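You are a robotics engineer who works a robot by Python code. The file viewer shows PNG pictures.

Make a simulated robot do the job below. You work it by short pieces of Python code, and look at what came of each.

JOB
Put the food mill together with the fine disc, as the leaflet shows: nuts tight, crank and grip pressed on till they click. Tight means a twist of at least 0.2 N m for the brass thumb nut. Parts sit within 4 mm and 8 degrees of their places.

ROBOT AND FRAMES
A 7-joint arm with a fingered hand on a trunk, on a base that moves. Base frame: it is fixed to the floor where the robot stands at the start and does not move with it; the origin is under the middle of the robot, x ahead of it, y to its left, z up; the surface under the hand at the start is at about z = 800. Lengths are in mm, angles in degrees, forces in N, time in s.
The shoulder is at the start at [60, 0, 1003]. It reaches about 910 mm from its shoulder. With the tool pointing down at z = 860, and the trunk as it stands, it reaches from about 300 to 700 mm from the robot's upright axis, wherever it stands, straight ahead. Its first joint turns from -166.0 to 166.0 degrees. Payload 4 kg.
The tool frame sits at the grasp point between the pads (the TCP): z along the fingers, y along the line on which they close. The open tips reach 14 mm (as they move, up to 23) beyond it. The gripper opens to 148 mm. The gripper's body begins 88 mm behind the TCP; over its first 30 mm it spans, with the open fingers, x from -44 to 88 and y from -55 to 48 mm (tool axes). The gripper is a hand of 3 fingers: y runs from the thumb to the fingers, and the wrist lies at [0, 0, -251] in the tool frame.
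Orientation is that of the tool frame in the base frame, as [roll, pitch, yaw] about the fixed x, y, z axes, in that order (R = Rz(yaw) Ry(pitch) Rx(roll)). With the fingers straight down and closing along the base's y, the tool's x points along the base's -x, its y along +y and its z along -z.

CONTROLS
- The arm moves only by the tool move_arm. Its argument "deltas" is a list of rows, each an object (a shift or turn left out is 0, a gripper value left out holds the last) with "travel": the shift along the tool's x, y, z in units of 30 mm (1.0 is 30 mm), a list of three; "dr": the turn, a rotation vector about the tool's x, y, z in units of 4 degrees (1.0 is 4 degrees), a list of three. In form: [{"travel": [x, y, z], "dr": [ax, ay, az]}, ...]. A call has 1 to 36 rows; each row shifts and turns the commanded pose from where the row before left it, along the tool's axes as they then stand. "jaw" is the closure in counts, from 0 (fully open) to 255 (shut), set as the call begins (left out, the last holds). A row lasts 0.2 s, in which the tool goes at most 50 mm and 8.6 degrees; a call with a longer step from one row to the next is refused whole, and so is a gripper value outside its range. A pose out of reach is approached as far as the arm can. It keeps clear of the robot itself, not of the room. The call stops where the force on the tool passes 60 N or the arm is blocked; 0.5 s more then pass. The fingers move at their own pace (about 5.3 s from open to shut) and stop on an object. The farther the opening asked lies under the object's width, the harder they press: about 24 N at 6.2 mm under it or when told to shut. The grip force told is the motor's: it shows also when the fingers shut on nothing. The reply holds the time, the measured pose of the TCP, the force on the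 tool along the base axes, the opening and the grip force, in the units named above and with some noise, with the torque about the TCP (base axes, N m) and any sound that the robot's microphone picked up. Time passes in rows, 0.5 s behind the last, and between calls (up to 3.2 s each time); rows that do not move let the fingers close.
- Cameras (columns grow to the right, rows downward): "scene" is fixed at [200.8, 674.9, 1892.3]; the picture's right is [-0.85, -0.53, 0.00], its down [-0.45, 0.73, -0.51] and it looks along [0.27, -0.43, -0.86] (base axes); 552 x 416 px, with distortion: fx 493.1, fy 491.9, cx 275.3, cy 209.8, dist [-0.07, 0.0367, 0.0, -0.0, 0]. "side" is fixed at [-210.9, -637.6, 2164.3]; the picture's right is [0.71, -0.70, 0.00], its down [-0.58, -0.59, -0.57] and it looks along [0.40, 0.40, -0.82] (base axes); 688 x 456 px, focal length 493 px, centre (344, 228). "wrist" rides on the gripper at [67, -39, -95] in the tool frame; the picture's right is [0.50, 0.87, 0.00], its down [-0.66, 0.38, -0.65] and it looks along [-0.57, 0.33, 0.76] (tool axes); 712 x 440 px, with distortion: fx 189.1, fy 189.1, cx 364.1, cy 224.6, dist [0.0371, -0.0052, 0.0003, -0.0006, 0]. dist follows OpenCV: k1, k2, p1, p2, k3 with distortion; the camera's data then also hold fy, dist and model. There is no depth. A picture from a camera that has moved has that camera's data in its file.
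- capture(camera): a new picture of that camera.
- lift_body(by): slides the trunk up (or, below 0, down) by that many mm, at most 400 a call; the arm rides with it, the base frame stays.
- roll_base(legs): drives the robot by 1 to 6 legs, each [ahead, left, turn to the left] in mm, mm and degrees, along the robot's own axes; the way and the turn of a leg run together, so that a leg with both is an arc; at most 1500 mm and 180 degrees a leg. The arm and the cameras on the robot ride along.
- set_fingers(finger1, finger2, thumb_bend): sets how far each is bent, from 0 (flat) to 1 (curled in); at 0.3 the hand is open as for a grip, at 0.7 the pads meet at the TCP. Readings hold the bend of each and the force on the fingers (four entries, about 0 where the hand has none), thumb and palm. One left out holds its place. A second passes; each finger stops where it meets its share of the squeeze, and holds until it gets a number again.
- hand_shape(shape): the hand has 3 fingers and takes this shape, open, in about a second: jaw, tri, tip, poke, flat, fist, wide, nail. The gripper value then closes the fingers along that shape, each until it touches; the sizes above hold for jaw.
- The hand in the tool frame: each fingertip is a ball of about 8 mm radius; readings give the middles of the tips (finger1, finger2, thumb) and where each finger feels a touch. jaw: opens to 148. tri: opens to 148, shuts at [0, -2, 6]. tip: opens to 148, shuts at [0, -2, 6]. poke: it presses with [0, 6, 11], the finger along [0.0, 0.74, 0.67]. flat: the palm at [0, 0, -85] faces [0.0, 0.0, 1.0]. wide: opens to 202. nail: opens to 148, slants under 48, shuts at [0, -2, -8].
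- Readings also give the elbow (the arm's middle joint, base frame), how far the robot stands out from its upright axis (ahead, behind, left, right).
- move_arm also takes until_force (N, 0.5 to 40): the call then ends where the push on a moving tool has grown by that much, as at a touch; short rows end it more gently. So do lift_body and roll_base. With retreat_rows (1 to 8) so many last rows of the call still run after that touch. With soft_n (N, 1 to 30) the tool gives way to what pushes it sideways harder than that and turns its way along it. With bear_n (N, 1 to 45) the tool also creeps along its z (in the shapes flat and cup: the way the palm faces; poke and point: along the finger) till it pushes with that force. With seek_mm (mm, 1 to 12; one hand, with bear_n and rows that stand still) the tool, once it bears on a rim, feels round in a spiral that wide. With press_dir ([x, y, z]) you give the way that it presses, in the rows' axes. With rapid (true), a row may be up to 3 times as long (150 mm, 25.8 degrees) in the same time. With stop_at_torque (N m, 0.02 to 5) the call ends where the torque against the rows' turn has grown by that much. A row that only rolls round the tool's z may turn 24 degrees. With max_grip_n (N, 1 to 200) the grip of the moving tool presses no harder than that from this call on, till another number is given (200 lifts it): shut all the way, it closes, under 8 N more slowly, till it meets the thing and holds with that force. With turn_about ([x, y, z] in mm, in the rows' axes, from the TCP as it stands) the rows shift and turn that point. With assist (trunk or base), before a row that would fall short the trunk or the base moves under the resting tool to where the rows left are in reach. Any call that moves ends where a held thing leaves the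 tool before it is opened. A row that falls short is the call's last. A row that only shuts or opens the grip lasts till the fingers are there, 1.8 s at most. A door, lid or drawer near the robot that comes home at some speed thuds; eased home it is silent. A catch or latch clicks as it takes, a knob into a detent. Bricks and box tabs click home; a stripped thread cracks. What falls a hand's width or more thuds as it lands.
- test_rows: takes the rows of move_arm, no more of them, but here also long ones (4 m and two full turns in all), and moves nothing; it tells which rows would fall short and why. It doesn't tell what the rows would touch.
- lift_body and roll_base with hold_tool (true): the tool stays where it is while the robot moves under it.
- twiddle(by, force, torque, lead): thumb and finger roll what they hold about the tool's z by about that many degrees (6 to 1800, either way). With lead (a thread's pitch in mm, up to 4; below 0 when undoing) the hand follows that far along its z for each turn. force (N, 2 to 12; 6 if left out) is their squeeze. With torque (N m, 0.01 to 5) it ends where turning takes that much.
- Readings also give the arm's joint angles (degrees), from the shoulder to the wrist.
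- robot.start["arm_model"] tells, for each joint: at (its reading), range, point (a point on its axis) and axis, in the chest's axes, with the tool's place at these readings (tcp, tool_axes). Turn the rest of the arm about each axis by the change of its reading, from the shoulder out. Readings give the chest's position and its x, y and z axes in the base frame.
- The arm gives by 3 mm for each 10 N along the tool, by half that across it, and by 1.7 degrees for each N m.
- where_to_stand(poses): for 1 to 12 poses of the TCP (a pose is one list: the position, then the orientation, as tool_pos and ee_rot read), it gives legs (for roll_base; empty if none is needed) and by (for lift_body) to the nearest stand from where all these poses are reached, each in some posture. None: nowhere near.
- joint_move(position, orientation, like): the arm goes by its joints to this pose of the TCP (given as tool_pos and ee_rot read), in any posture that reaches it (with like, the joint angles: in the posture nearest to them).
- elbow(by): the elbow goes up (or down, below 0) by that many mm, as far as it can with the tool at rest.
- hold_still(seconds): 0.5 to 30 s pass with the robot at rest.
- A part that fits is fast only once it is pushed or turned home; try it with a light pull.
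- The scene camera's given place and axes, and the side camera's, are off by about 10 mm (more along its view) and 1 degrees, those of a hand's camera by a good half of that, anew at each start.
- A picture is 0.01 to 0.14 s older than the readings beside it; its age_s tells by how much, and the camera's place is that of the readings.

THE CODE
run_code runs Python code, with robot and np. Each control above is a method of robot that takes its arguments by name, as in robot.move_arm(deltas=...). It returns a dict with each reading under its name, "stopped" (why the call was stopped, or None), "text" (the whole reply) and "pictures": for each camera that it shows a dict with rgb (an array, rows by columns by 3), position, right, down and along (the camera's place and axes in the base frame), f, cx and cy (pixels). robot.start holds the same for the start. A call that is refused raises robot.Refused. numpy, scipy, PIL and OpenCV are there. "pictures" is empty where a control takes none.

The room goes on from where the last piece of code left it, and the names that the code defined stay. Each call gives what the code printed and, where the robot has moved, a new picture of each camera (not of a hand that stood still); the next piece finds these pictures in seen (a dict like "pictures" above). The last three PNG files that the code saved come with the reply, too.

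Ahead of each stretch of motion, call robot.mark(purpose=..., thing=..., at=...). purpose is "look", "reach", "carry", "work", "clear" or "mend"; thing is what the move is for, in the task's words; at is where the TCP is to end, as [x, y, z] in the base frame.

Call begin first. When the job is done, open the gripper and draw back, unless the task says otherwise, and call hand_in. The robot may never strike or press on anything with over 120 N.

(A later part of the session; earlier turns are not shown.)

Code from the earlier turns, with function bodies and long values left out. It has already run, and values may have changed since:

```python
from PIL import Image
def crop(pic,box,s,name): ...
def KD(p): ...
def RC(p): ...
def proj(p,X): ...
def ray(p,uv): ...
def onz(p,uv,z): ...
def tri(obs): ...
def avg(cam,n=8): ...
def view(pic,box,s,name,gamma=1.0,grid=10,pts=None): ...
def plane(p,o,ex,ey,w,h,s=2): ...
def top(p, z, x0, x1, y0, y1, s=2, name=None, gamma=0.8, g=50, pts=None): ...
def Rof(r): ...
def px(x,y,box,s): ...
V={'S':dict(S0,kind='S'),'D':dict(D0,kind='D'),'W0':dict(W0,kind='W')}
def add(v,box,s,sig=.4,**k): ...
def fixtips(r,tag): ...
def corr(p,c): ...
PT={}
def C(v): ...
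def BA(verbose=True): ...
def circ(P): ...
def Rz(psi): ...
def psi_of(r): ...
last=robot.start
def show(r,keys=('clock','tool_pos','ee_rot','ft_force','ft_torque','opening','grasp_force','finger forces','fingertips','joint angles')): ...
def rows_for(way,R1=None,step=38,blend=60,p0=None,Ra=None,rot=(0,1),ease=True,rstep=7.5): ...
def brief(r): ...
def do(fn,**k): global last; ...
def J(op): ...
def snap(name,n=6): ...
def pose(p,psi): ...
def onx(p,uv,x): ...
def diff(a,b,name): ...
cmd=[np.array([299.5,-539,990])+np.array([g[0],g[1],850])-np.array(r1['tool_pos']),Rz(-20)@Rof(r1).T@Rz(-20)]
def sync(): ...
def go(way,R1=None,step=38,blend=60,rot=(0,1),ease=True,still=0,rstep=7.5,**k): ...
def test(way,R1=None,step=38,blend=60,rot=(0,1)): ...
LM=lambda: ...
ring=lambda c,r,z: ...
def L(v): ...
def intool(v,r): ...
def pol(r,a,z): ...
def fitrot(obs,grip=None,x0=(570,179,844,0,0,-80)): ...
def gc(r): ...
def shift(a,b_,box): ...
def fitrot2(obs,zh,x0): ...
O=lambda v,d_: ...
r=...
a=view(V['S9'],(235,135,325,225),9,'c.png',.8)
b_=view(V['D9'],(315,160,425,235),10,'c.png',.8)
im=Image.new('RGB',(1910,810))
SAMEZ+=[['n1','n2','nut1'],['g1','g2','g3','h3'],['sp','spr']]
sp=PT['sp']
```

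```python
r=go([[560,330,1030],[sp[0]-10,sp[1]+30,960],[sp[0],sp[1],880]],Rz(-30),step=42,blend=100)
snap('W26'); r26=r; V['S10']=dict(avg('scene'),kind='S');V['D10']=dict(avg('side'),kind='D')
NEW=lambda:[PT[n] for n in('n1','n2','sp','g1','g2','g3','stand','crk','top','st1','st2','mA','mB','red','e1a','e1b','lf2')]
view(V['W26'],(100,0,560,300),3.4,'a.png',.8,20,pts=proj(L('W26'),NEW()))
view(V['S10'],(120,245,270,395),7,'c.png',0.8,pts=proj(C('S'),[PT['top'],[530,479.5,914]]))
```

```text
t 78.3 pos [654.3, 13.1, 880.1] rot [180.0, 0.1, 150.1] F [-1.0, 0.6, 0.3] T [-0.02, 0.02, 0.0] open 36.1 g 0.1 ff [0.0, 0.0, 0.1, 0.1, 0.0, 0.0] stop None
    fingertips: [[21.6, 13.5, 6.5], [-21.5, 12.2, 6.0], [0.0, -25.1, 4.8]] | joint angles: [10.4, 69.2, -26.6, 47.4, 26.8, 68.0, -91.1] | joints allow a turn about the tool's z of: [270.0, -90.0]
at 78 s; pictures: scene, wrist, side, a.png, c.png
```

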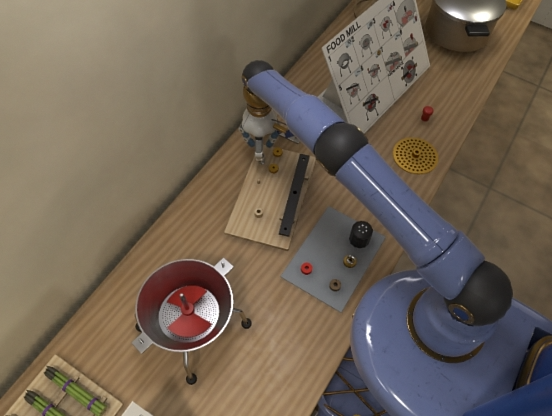

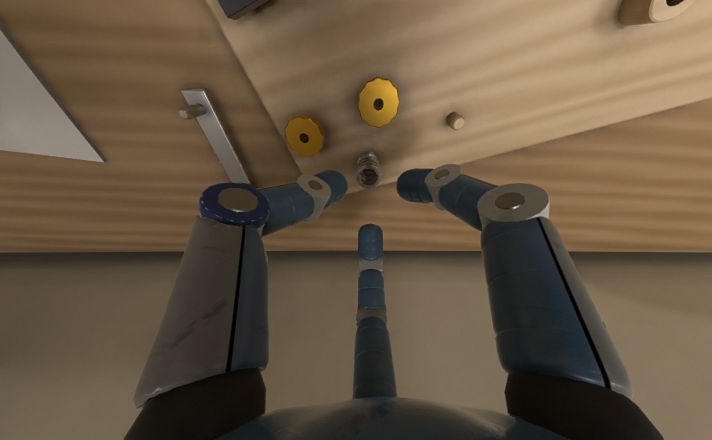

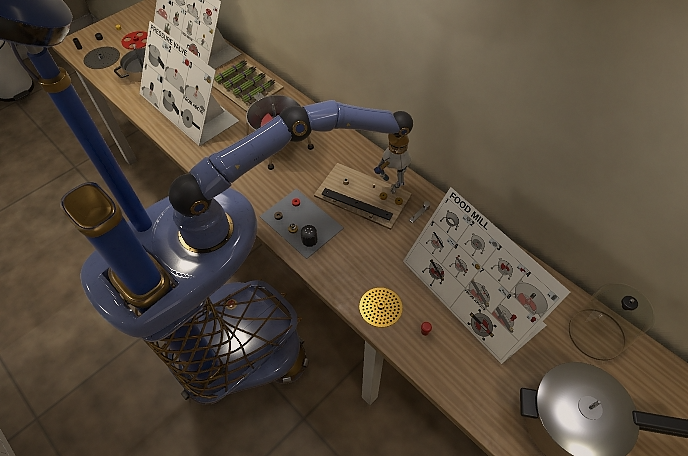

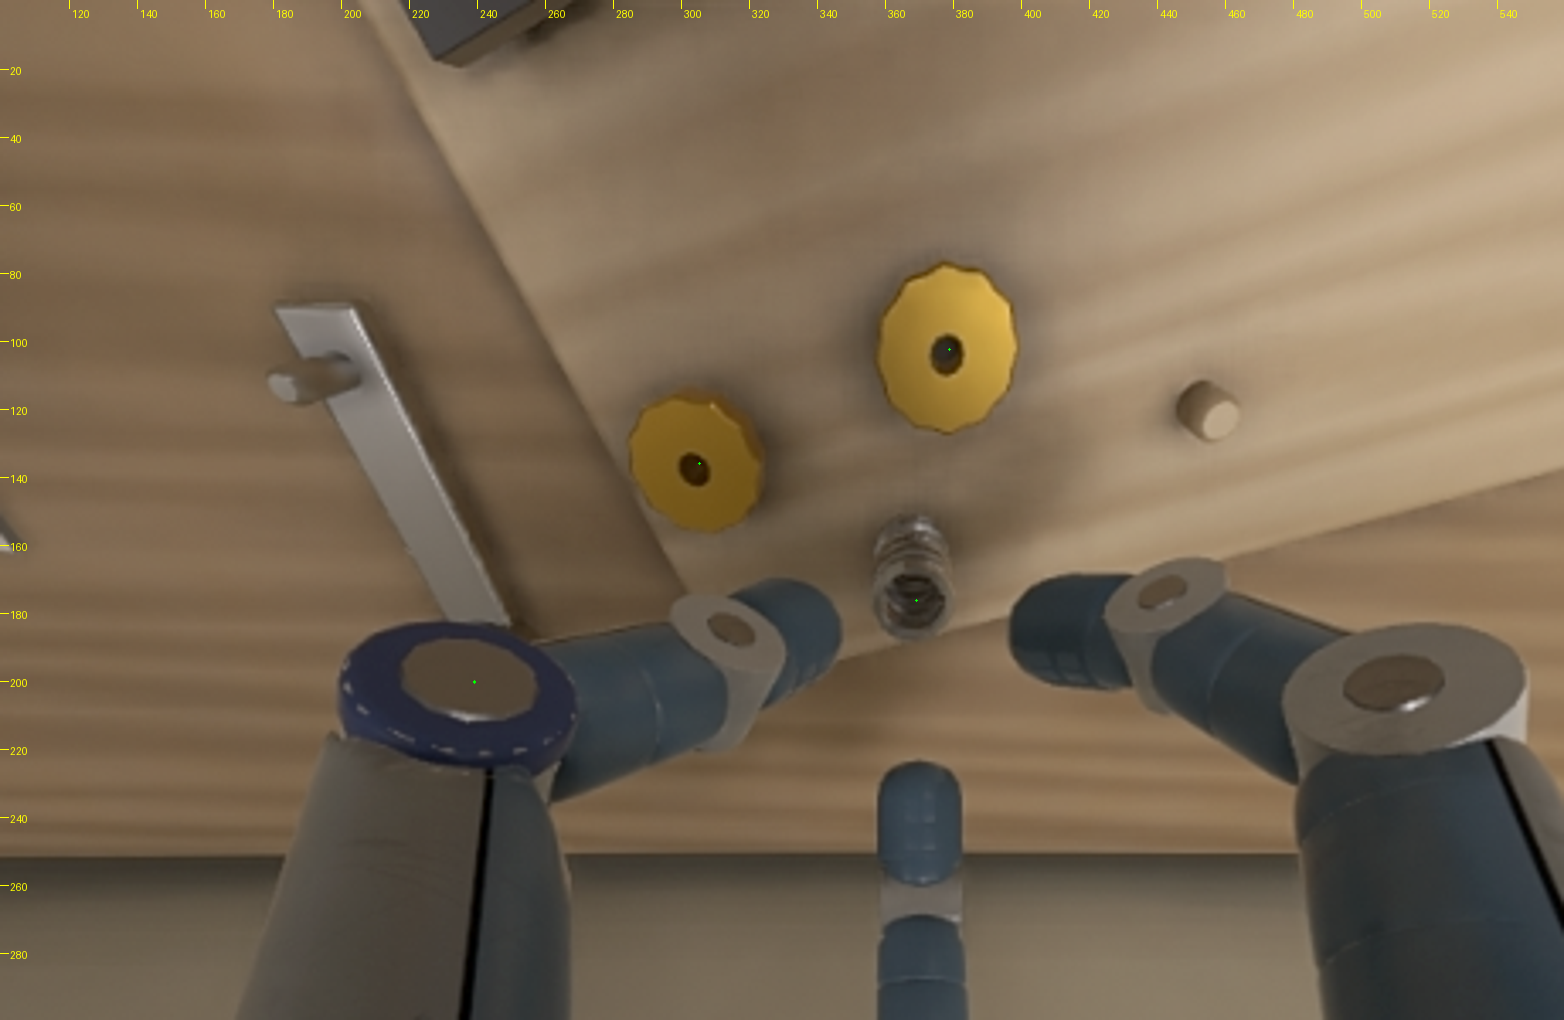

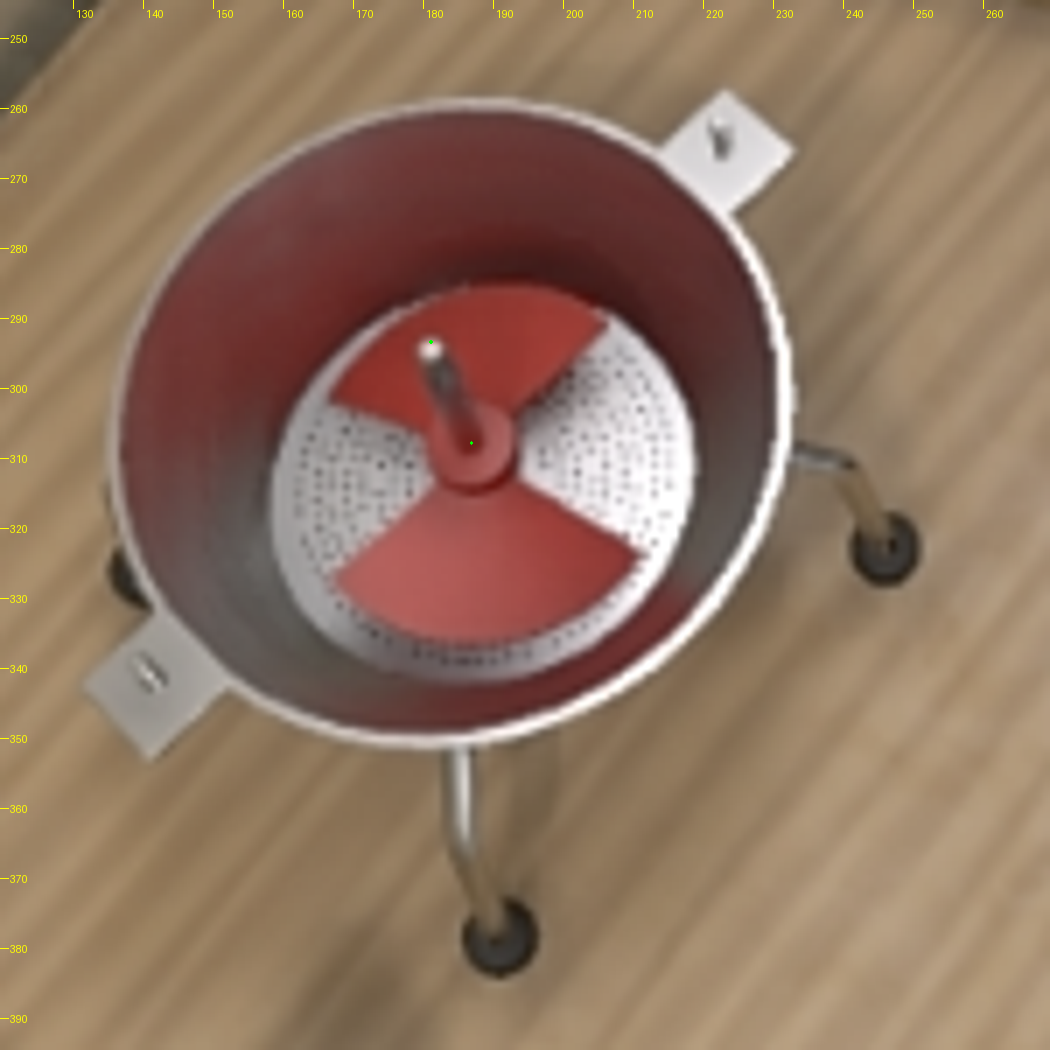

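```python
add('W26',(100,0),3.4,.5,n1=(694,469),n2=(946,355),sp=(913,601),cpin=(283,386))
add('S10',(120,245),7,top=(431,349),rh2=(470,443))
w=L('W26');b=(100,0)
print(circ([onz(w,px(x_,y,b,3.4),841) for x_,y in [(873,600),(953,600),(913,640),(913,562)]]))
print('nut',circ([onz(w,px(x_,y,b,3.4),823.5) for x_,y in [(947,260),(877,352),(947,435),(1019,352)]]),circ([onz(w,px(x_,y,b,3.4),823.5) for x_,y in [(946,334),(929,355),(946,376),(964,355)]]))
def trim(k=.7):
    cmd[0]=cmd[0]+k*(np.array(last['tool_pos'])-cmd[0])
trim()
r=go([[652,11.2,834]],step=14)
snap('W27'); r27=r
view(V['W27'],(280,120,470,280),6,'b.png',.7,pts=proj(L('W27'),NEW()))
if np.hypot(r['tool_pos'][0]-652,r['tool_pos'][1]-11.2)<2.5 and max(r['finger forces'])<.5:
    r=do(robot.move_arm,deltas=[{}]*7,jaw=255,max_grip_n=10)
    snap('W28'); r28=r
    view(V['W28'],(280,120,470,280),6,'a.png',.7,pts=proj(L('W28'),NEW()))
```

```text
(array([652.86,  11.04]), np.float64(9.03), np.float64(0.24))
nut (array([609.77,  17.54]), np.float64(13.92), np.float64(0.18)) (array([609.91,  17.29]), np.float64(3.4), np.float64(0.01))
t 79.8 pos [649.6, 9.6, 832.2] rot [180.0, 0.1, 150.1] F [0.2, -0.1, -0.1] T [-0.05, -0.02, 0.03] open 36.1 g 0.0 ff [0.0, 0.0, 0.0, 0.0, 0.1, 0.0] stop None
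    fingertips: [[21.6, 13.5, 6.5], [-21.5, 12.2, 6.0], [0.0, -25.1, 4.8]] | joint angles: [11.1, 73.0, -25.2, 47.8, 27.0, 63.5, -91.6] | joints allow a turn about the tool's z of: [270.0, -90.0]
at 80 s; pictures: scene, wrist, side, b.png
```

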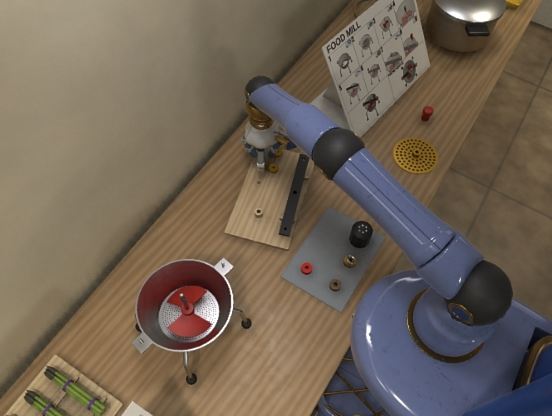

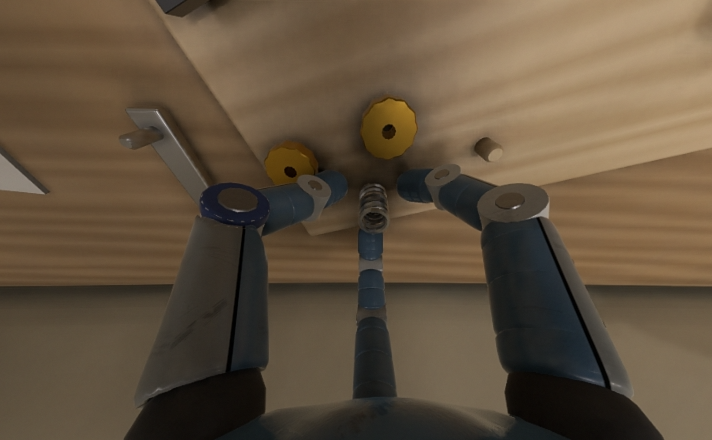

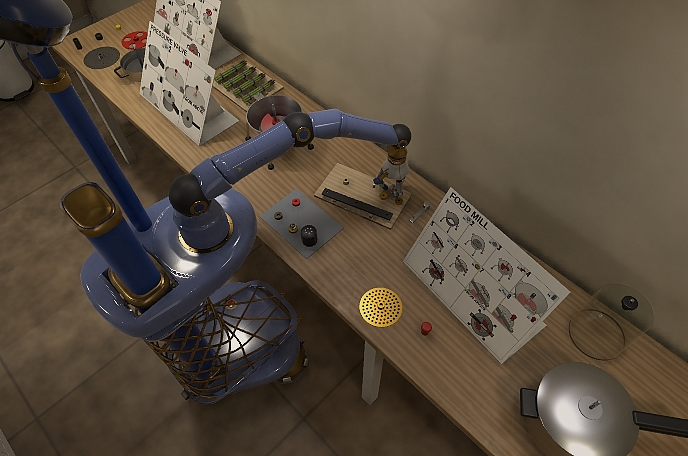

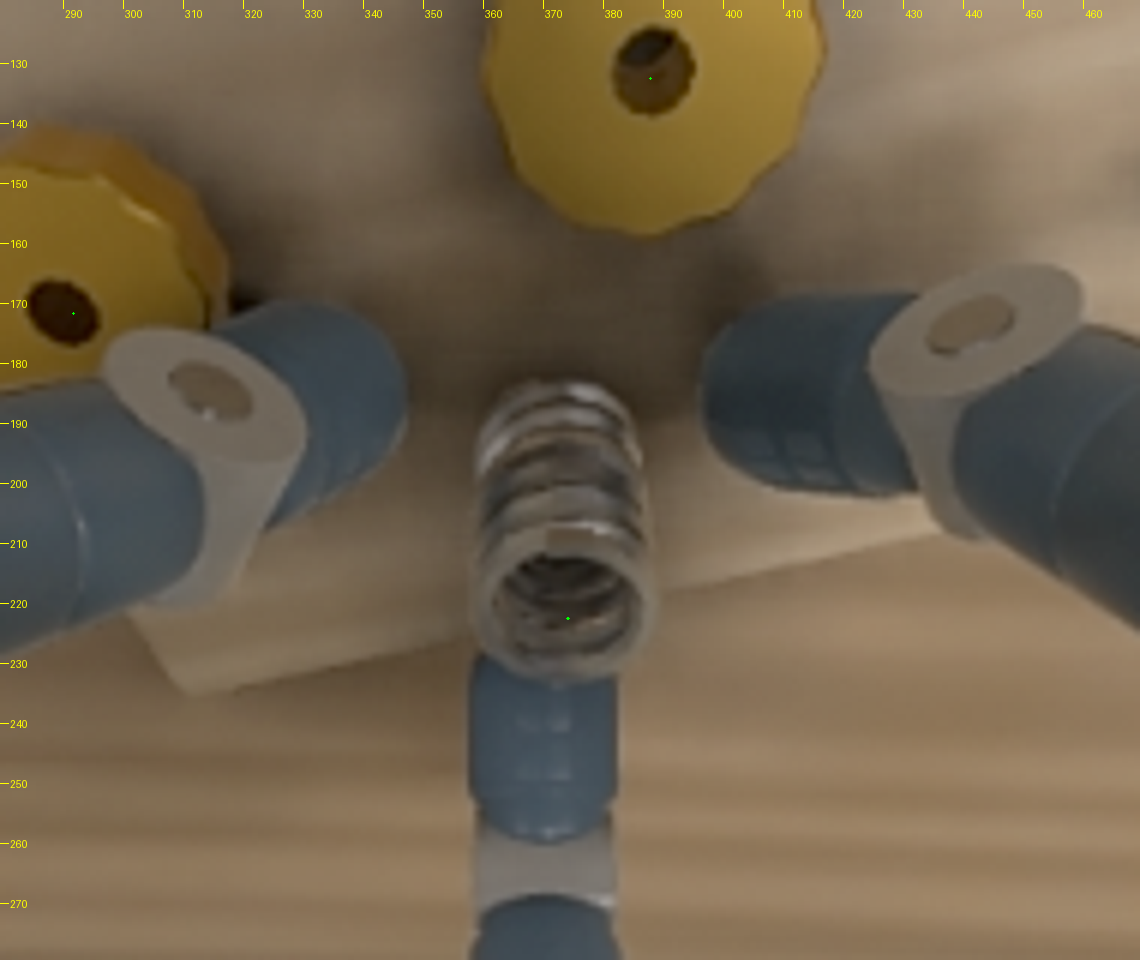

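```python
add('W27',(280,120),6,.5,n1=(64,313),n2=(654,71),sp=(566,605))
r=go([cmd[0]+[1.4,1.2,.5]],still=8,jaw=255,max_grip_n=10)
snap('W28'); r28=r
view(V['W28'],(280,120,470,280),6,'a.png',.7,pts=proj(L('W28'),NEW()))
BA(['n1','n2','sp','top','rh2','st1','st2'])
```

```text
t 81.7 pos [652.6, 12.3, 833.7] rot [180.0, 0.1, 150.1] F [0.0, -0.3, -1.3] T [0.03, -0.02, -0.02] open 15.0 g 7.1 ff [6.5, 6.7, 0.1, 0.1, 5.8, 0.1] stop None
    mean force: [-0.2, -0.13, 0.09] | fingertips: [[12.1, 5.9, 5.7], [-13.8, 8.0, 6.1], [-0.2, -15.9, 5.5]] | touch: [[6.7, 4.3, 6.2], [-7.4, 4.9, 6.4], [-1.4, -10.1, 7.0]] | joint angles: [11.1, 73.3, -25.2, 47.2, 27.0, 63.8, -91.3] | joints allow a turn about the tool's z of: [270.0, -90.0]
cost 69.55833167650985 279
S [  0.51  -6.97 -23.58   0.05  -0.34   1.1 ] [2.44 2.58 1.87 0.12 0.11 0.08]
D [-1.17  2.46 -3.22  0.49  0.39 -0.57] [3.78 4.29 2.02 0.15 0.13 0.08]
W [-3.43  5.71  9.33  0.13  0.28 -0.22] [0.34 0.62 0.8  0.09 0.05 0.05]
st1 [511.1 370.  968.5] [0.5 0.5 1. ] W0:0.5 S:0.2 W6:0.2 W9:0.4 W10:1.0
st2 [549.7 591.3 968.7] [0.6 0.6 1.1] W6:2.4 S:0.4 W9:0.2 W22:1.8 W20:0.6
n1 [629.7 -35.8 823.8] [0.6 0.5 1.3] S9:0.3 D9:0.3 W26:0.1 W27:0.1
n2 [608.8  17.8 823.8] [0.5 0.4 1.3] S9:0.2 D9:0.1 W26:0.6 W27:0.4
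sp [651.8  11.5 840.4] [0.8 0.4 1.4] S9:0.3 D9:0.2 W26:0.2 W27:0.2
top [531.1 478.4 993.3] [0.8 0.5 1.2] W24:0.1 W25:0.3 S10:0.6
rh2 [531.3 478.4 910.2] [1.6 0.8 3.7] W24:0.2 W25:0.5 S10:0.2
at 82 s; pictures: scene, wrist, side, a.png
```

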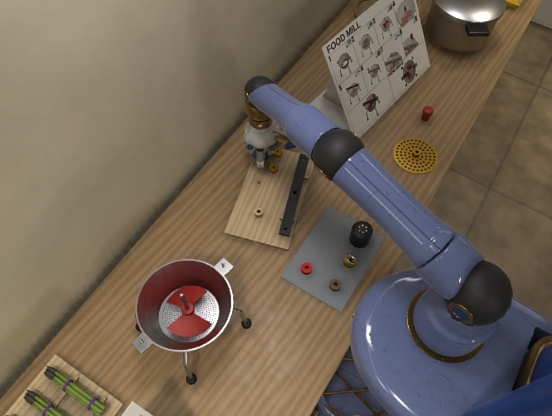

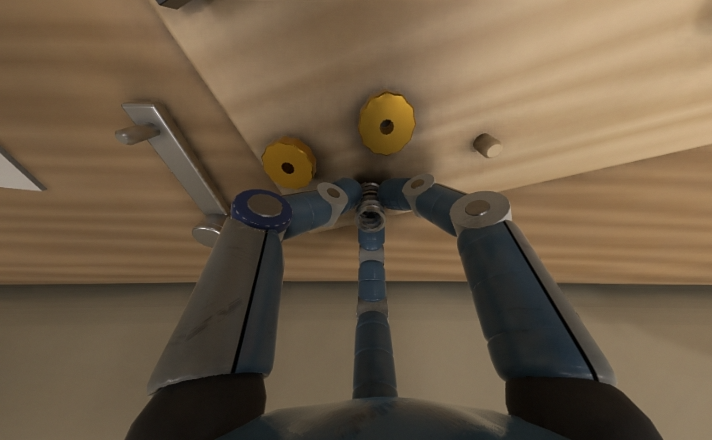

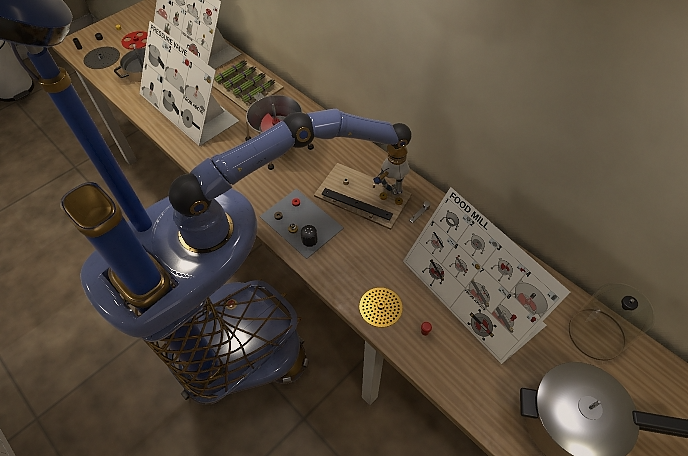

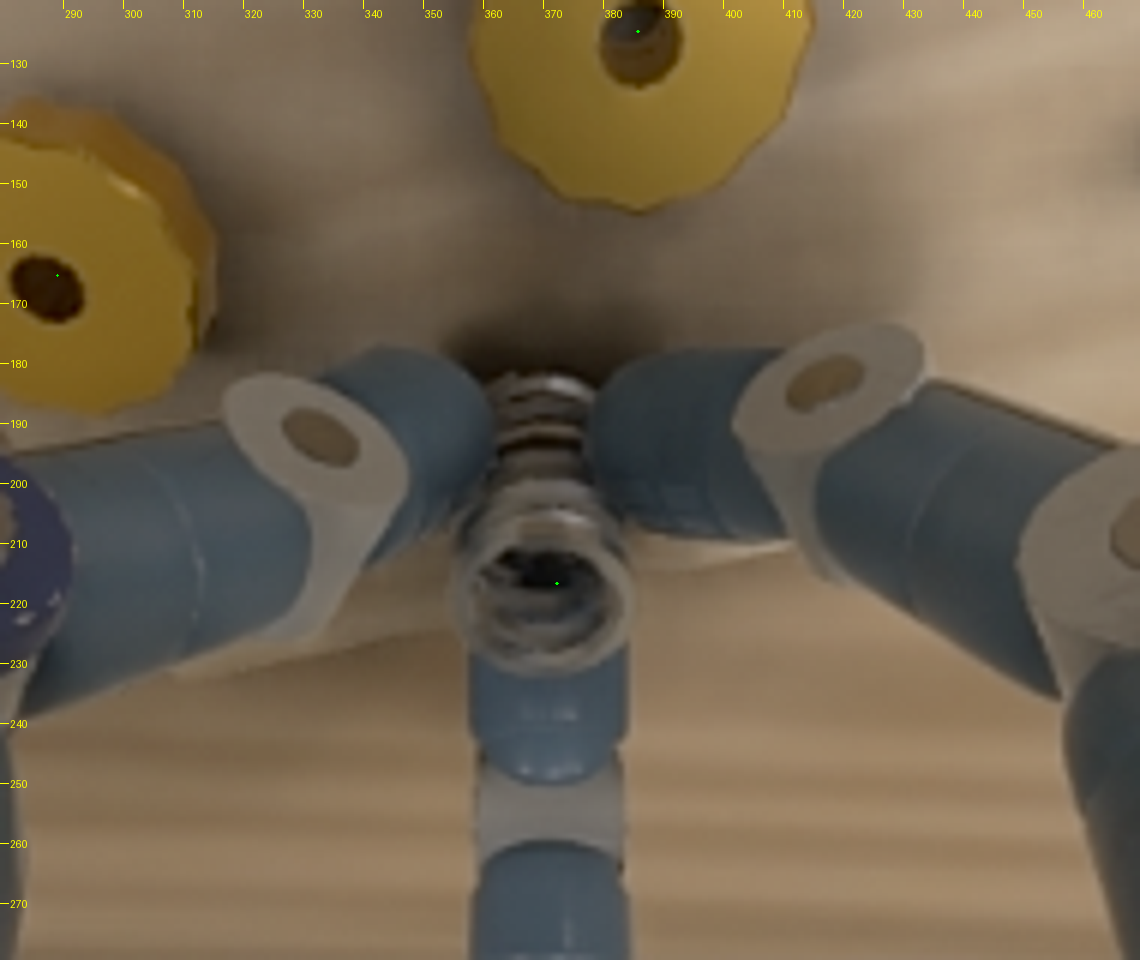

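```python
robot.mark(purpose='carry',thing='spring',at=[530.5,479,942])
r=go([cmd[0]+[0,0,20]],step=5,ease=False,until_force=3)
if not r['stopped']:
    r=go([[645,20,940],[560,330,1045],[530.4,479.3,1045],[530.4,479.3,1030]],Rz(-30),step=40,blend=80)
    snap('W29'); r29=r
    view(V['W29'],(280,110,470,270),7,'a.png',.7,pts=proj(L('W29'),NEW()))
```

```text
t 83.0 pos [653.0, 13.2, 854.8] rot [180.0, 0.1, 150.1] F [0.0, 0.8, -1.2] T [-0.01, 0.02, 0.01] open 15.0 g 7.0 ff [6.5, 6.6, 0.0, 0.1, 5.9, 0.1] stop None
    fingertips: [[12.1, 5.9, 5.7], [-13.8, 8.0, 6.1], [-0.2, -15.9, 5.5]] | touch: [[7.4, 4.7, 6.2], [-8.0, 5.3, 6.1], [-1.4, -10.2, 5.6]] | joint angles: [10.8, 71.0, -25.3, 47.9, 26.4, 65.3, -91.1] | joints allow a turn about the tool's z of: [270.0, -90.0]
t 86.9 pos [528.8, 480.8, 1028.3] rot [-179.9, 0.2, 150.1] F [-0.5, 0.6, -0.2] T [0.0, 0.0, 0.02] open 15.3 g 10.6 ff [9.1, 9.3, 0.0, 0.0, 8.2, 0.1] stop None
    fingertips: [[11.1, 7.9, 5.9], [-13.9, 7.8, 4.9], [0.4, -15.3, 5.2]] | touch: [[5.7, 4.6, 6.6], [-9.9, 5.9, 5.2], [-1.7, -10.1, 5.1]] | joint angles: [-46.9, 38.2, -30.2, 80.6, 19.6, 66.4, -45.7] | joints allow a turn about the tool's z of: [240.0, -170.0]
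at 87 s; pictures: scene, wrist, side, a.png
```

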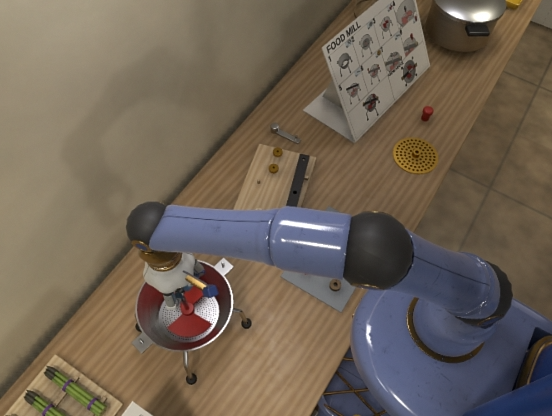

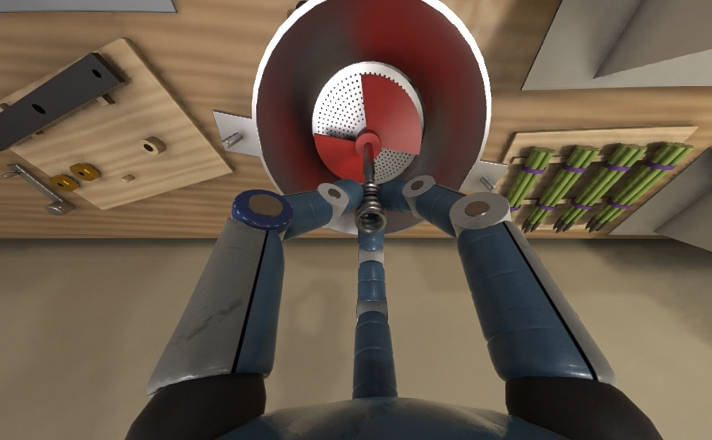

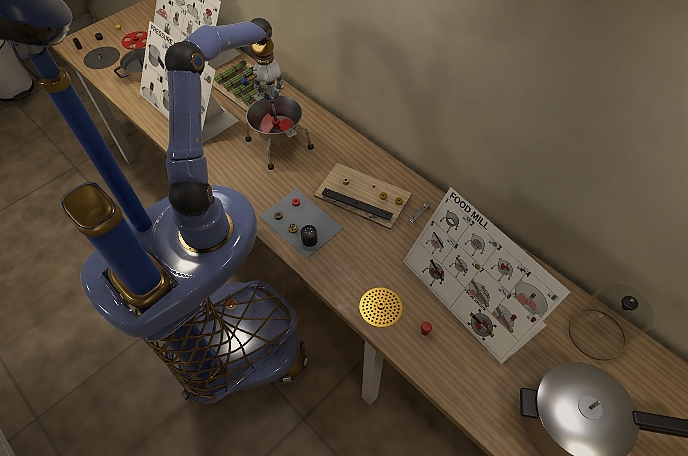

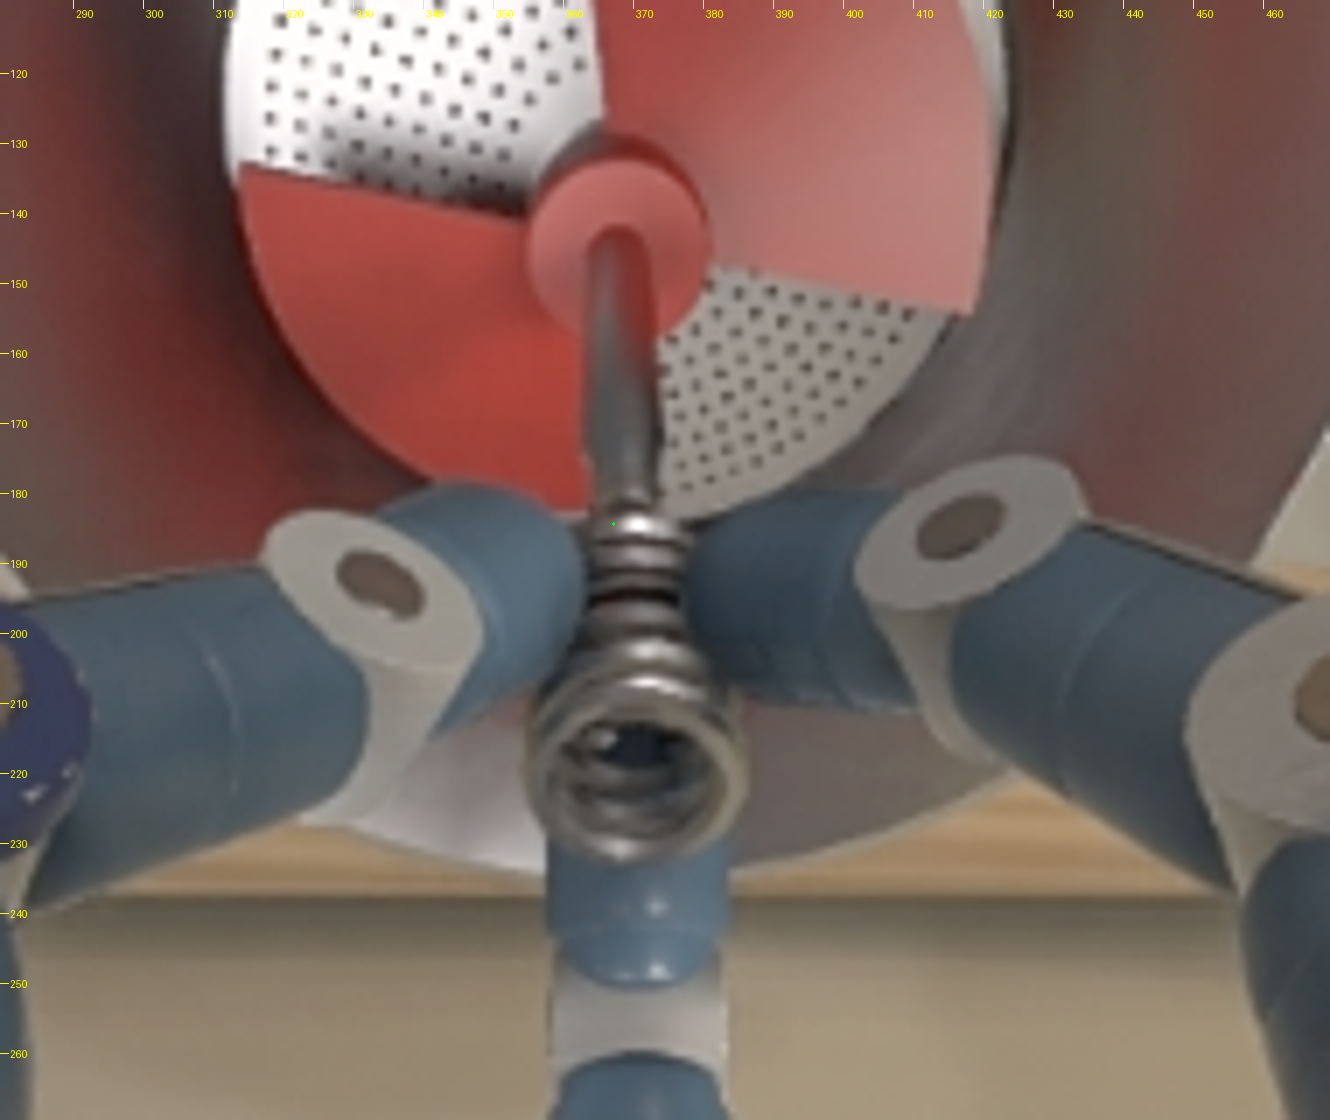

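```python
r=go([[530.7,479.6,1024],[530.4,479.8,935]],step=5,blend=3,ease=False,until_force=3)
snap('W30'); r30=r
view(V['W30'],(280,110,470,310),6,'a.png',.7,pts=proj(L('W30'),NEW()))
```

```text
t 91.6 pos [528.7, 479.5, 938.8] rot [-179.9, 0.1, 150.1] F [0.6, 0.2, 1.3] T [0.01, -0.01, 0.02] open 15.3 g 8.6 ff [8.0, 9.1, 0.0, 0.1, 7.0, 0.0] stop stopped in row 20: the force on the tool changed by as much as was asked; the commanded pose now lies on the row's line, as far along as the tool got
    fingertips: [[11.1, 7.9, 5.9], [-12.6, 8.0, 5.5], [0.1, -15.6, 6.6]] | touch: [[5.5, 5.3, 6.7], [-8.4, 5.7, 5.5], [-1.5, -9.7, 4.8]] | joint angles: [-44.6, 44.7, -26.1, 85.8, 22.1, 54.7, -47.7] | joints allow a turn about the tool's z of: [240.0, -180.0] | stopped in row 20: the force on the tool changed by as much as was asked; the commanded pose now lies on the row's line, as far along as the tool got
at 92 s; pictures: scene, wrist, side, a.png
```

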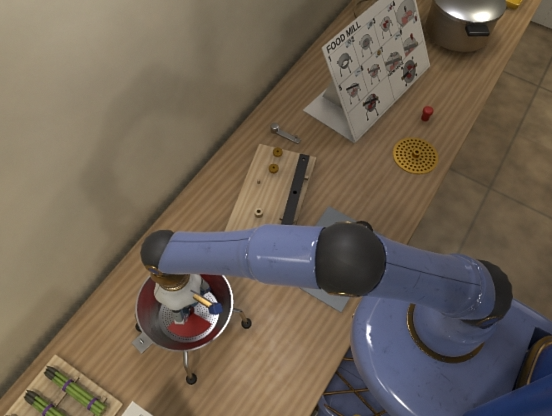

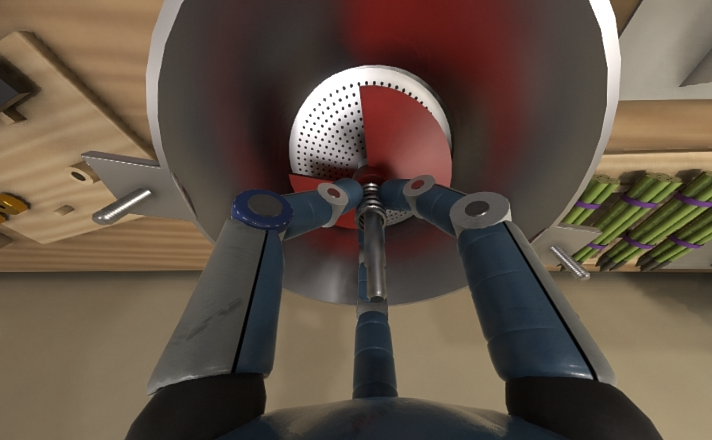

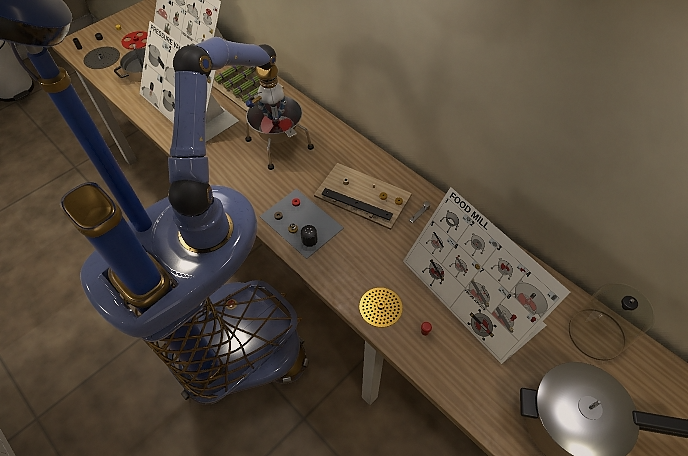

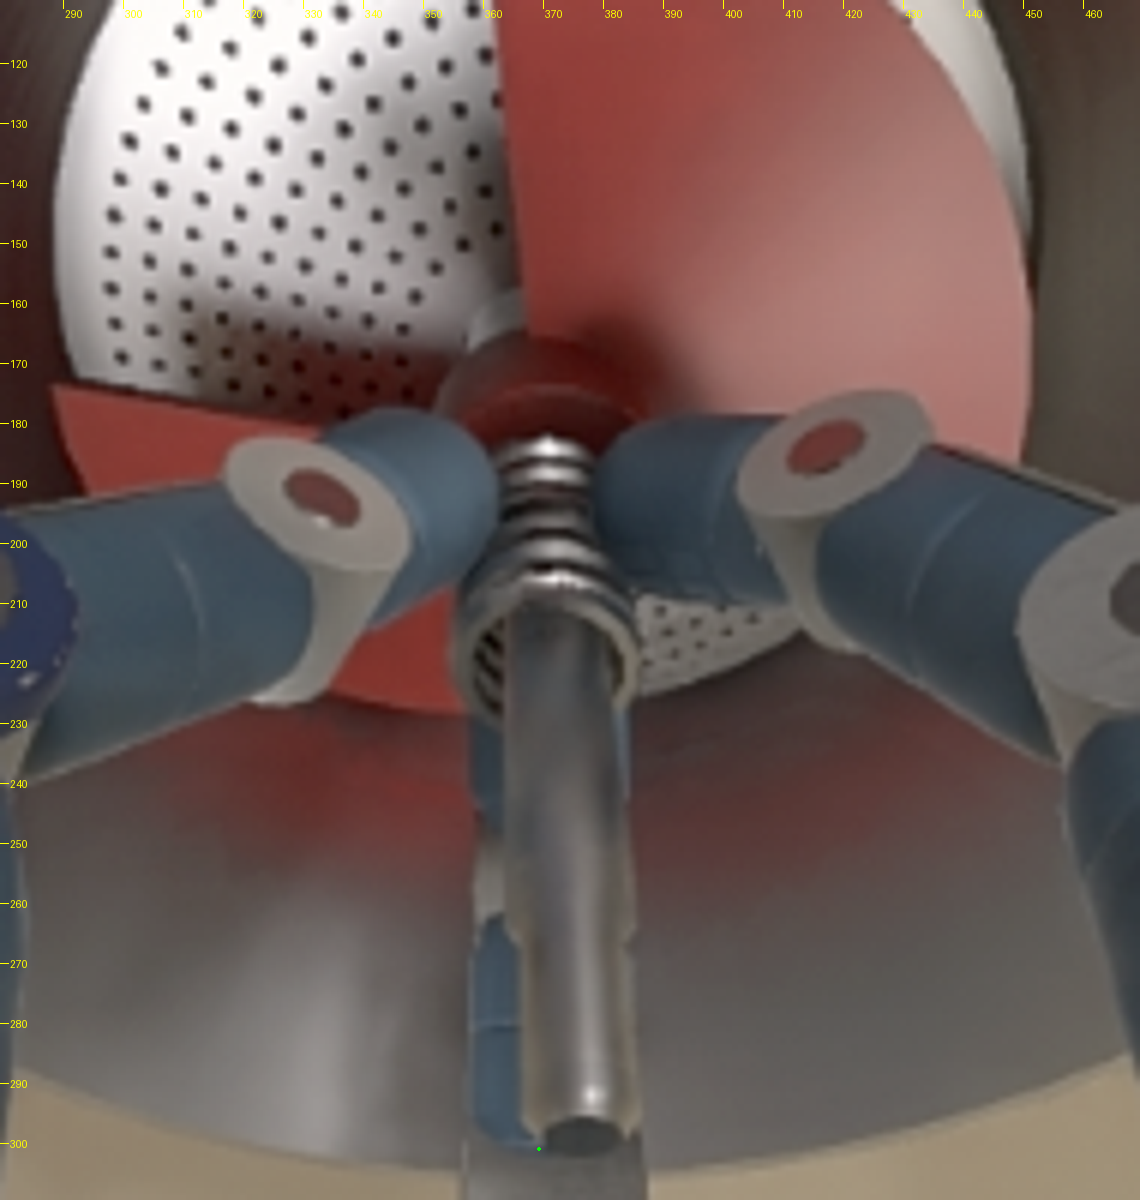

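```python
w=L('W26');q=onz(w,px(432,60,(100,0),3.4),829);print(q,[ (z,np.linalg.norm(onz(w,px(459,68,(100,0),3.4),z)[:2]-q[:2]).round(2)) for z in range(817,826)])
add('W30',(0,0),1,1.5,st1=(97.5,219),st2=(586.5,277))
robot.mark(purpose='clear',thing='spring',at=[530,479,1025])
r=do(robot.move_arm,deltas=[{}]*4,jaw=J(42))
u=PT['g3']-PT['g1'];azb=np.degrees(np.arctan2(u[1],u[0]));psb=azb-180
tb=PT['g2']+Rz(psb)@[0,7.3,0];print(azb,tb)
if max(r['finger forces'])<.5:
    snap('W31')
    r=go([[529.5,479.5,1025]],Rz(-36),step=30)
    snap('W32')
    robot.mark(purpose='reach',thing='bridge',at=[tb[0],tb[1],830.5])
    r=go([[528,330,1025],[tb[0],tb[1]+20,950],[tb[0],tb[1],872]],Rz(psb),step=42,blend=100,jaw=J(66))
    snap('W33'); r33=r; V['S11']=dict(avg('scene'),kind='S')
    view(V['W33'],(0,0,712,440),2.2,'a.png',.7,50,pts=proj(L('W33'),NEW()))
    view(V['W32'],(280,50,470,250),5,'b.png',.8,pts=proj(L('W32'),NEW()))
    view(V['S11'],(120,245,270,395),6,'c.png',0.8,pts=proj(C('S'),[PT['top']]))
```

```text
[573.11 -60.24 829.  ] [(817, np.float64(2.0)), (818, np.float64(1.53)), (819, np.float64(1.06)), (820, np.float64(0.59)), (821, np.float64(0.13)), (822, np.float64(0.35)), (823, np.float64(0.82)), (824, np.float64(1.29)), (825, np.float64(1.76))]
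t 93.6 pos [528.9, 479.6, 938.7] rot [180.0, 0.1, 150.1] F [0.2, 0.0, 0.2] T [-0.01, -0.02, 0.04] open 42.1 g 0.1 ff [0.0, 0.0, 0.0, 0.0, 0.0, 0.0] stop None
    mean force: [-0.07, 0.01, 0.32] | fingertips: [[24.4, 14.4, 6.7], [-25.3, 15.2, 6.1], [0.1, -28.4, 5.8]] | joint angles: [-44.6, 44.7, -26.1, 85.8, 22.1, 54.7, -47.7] | joints allow a turn about the tool's z of: [240.0, -180.0]
108.8135454962629 [523.73  59.24 829.12]
t 94.8 pos [529.6, 478.6, 1024.6] rot [179.7, -0.1, 143.8] F [0.3, -0.1, -0.2] T [-0.04, -0.01, -0.04] open 42.1 g 0.1 ff [0.1, 0.0, 0.1, 0.1, 0.1, 0.0] stop None
    fingertips: [[24.6, 14.7, 5.4], [-25.3, 15.2, 6.1], [0.1, -28.4, 5.8]] | joint angles: [-45.7, 38.0, -28.9, 81.3, 19.3, 65.5, -39.6] | joints allow a turn about the tool's z of: [240.0, -180.0]
t 98.0 pos [524.1, 59.8, 869.4] rot [-179.9, -0.1, 108.6] F [-0.2, -0.5, 0.3] T [-0.01, -0.01, -0.02] open 66.0 g 0.2 ff [0.1, 0.0, 0.0, 0.0, 0.0, 0.0] stop None
    fingertips: [[35.3, 20.4, 6.0], [-34.7, 21.3, 6.1], [-0.1, -40.6, 6.0]] | joint angles: [-2.2, 49.8, -32.5, 95.7, 35.3, 45.3, -65.0] | joints allow a turn about the tool's z of: [260.0, -180.0]
at 98 s; pictures: scene, wrist, side, a.png, b.png, c.png
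```

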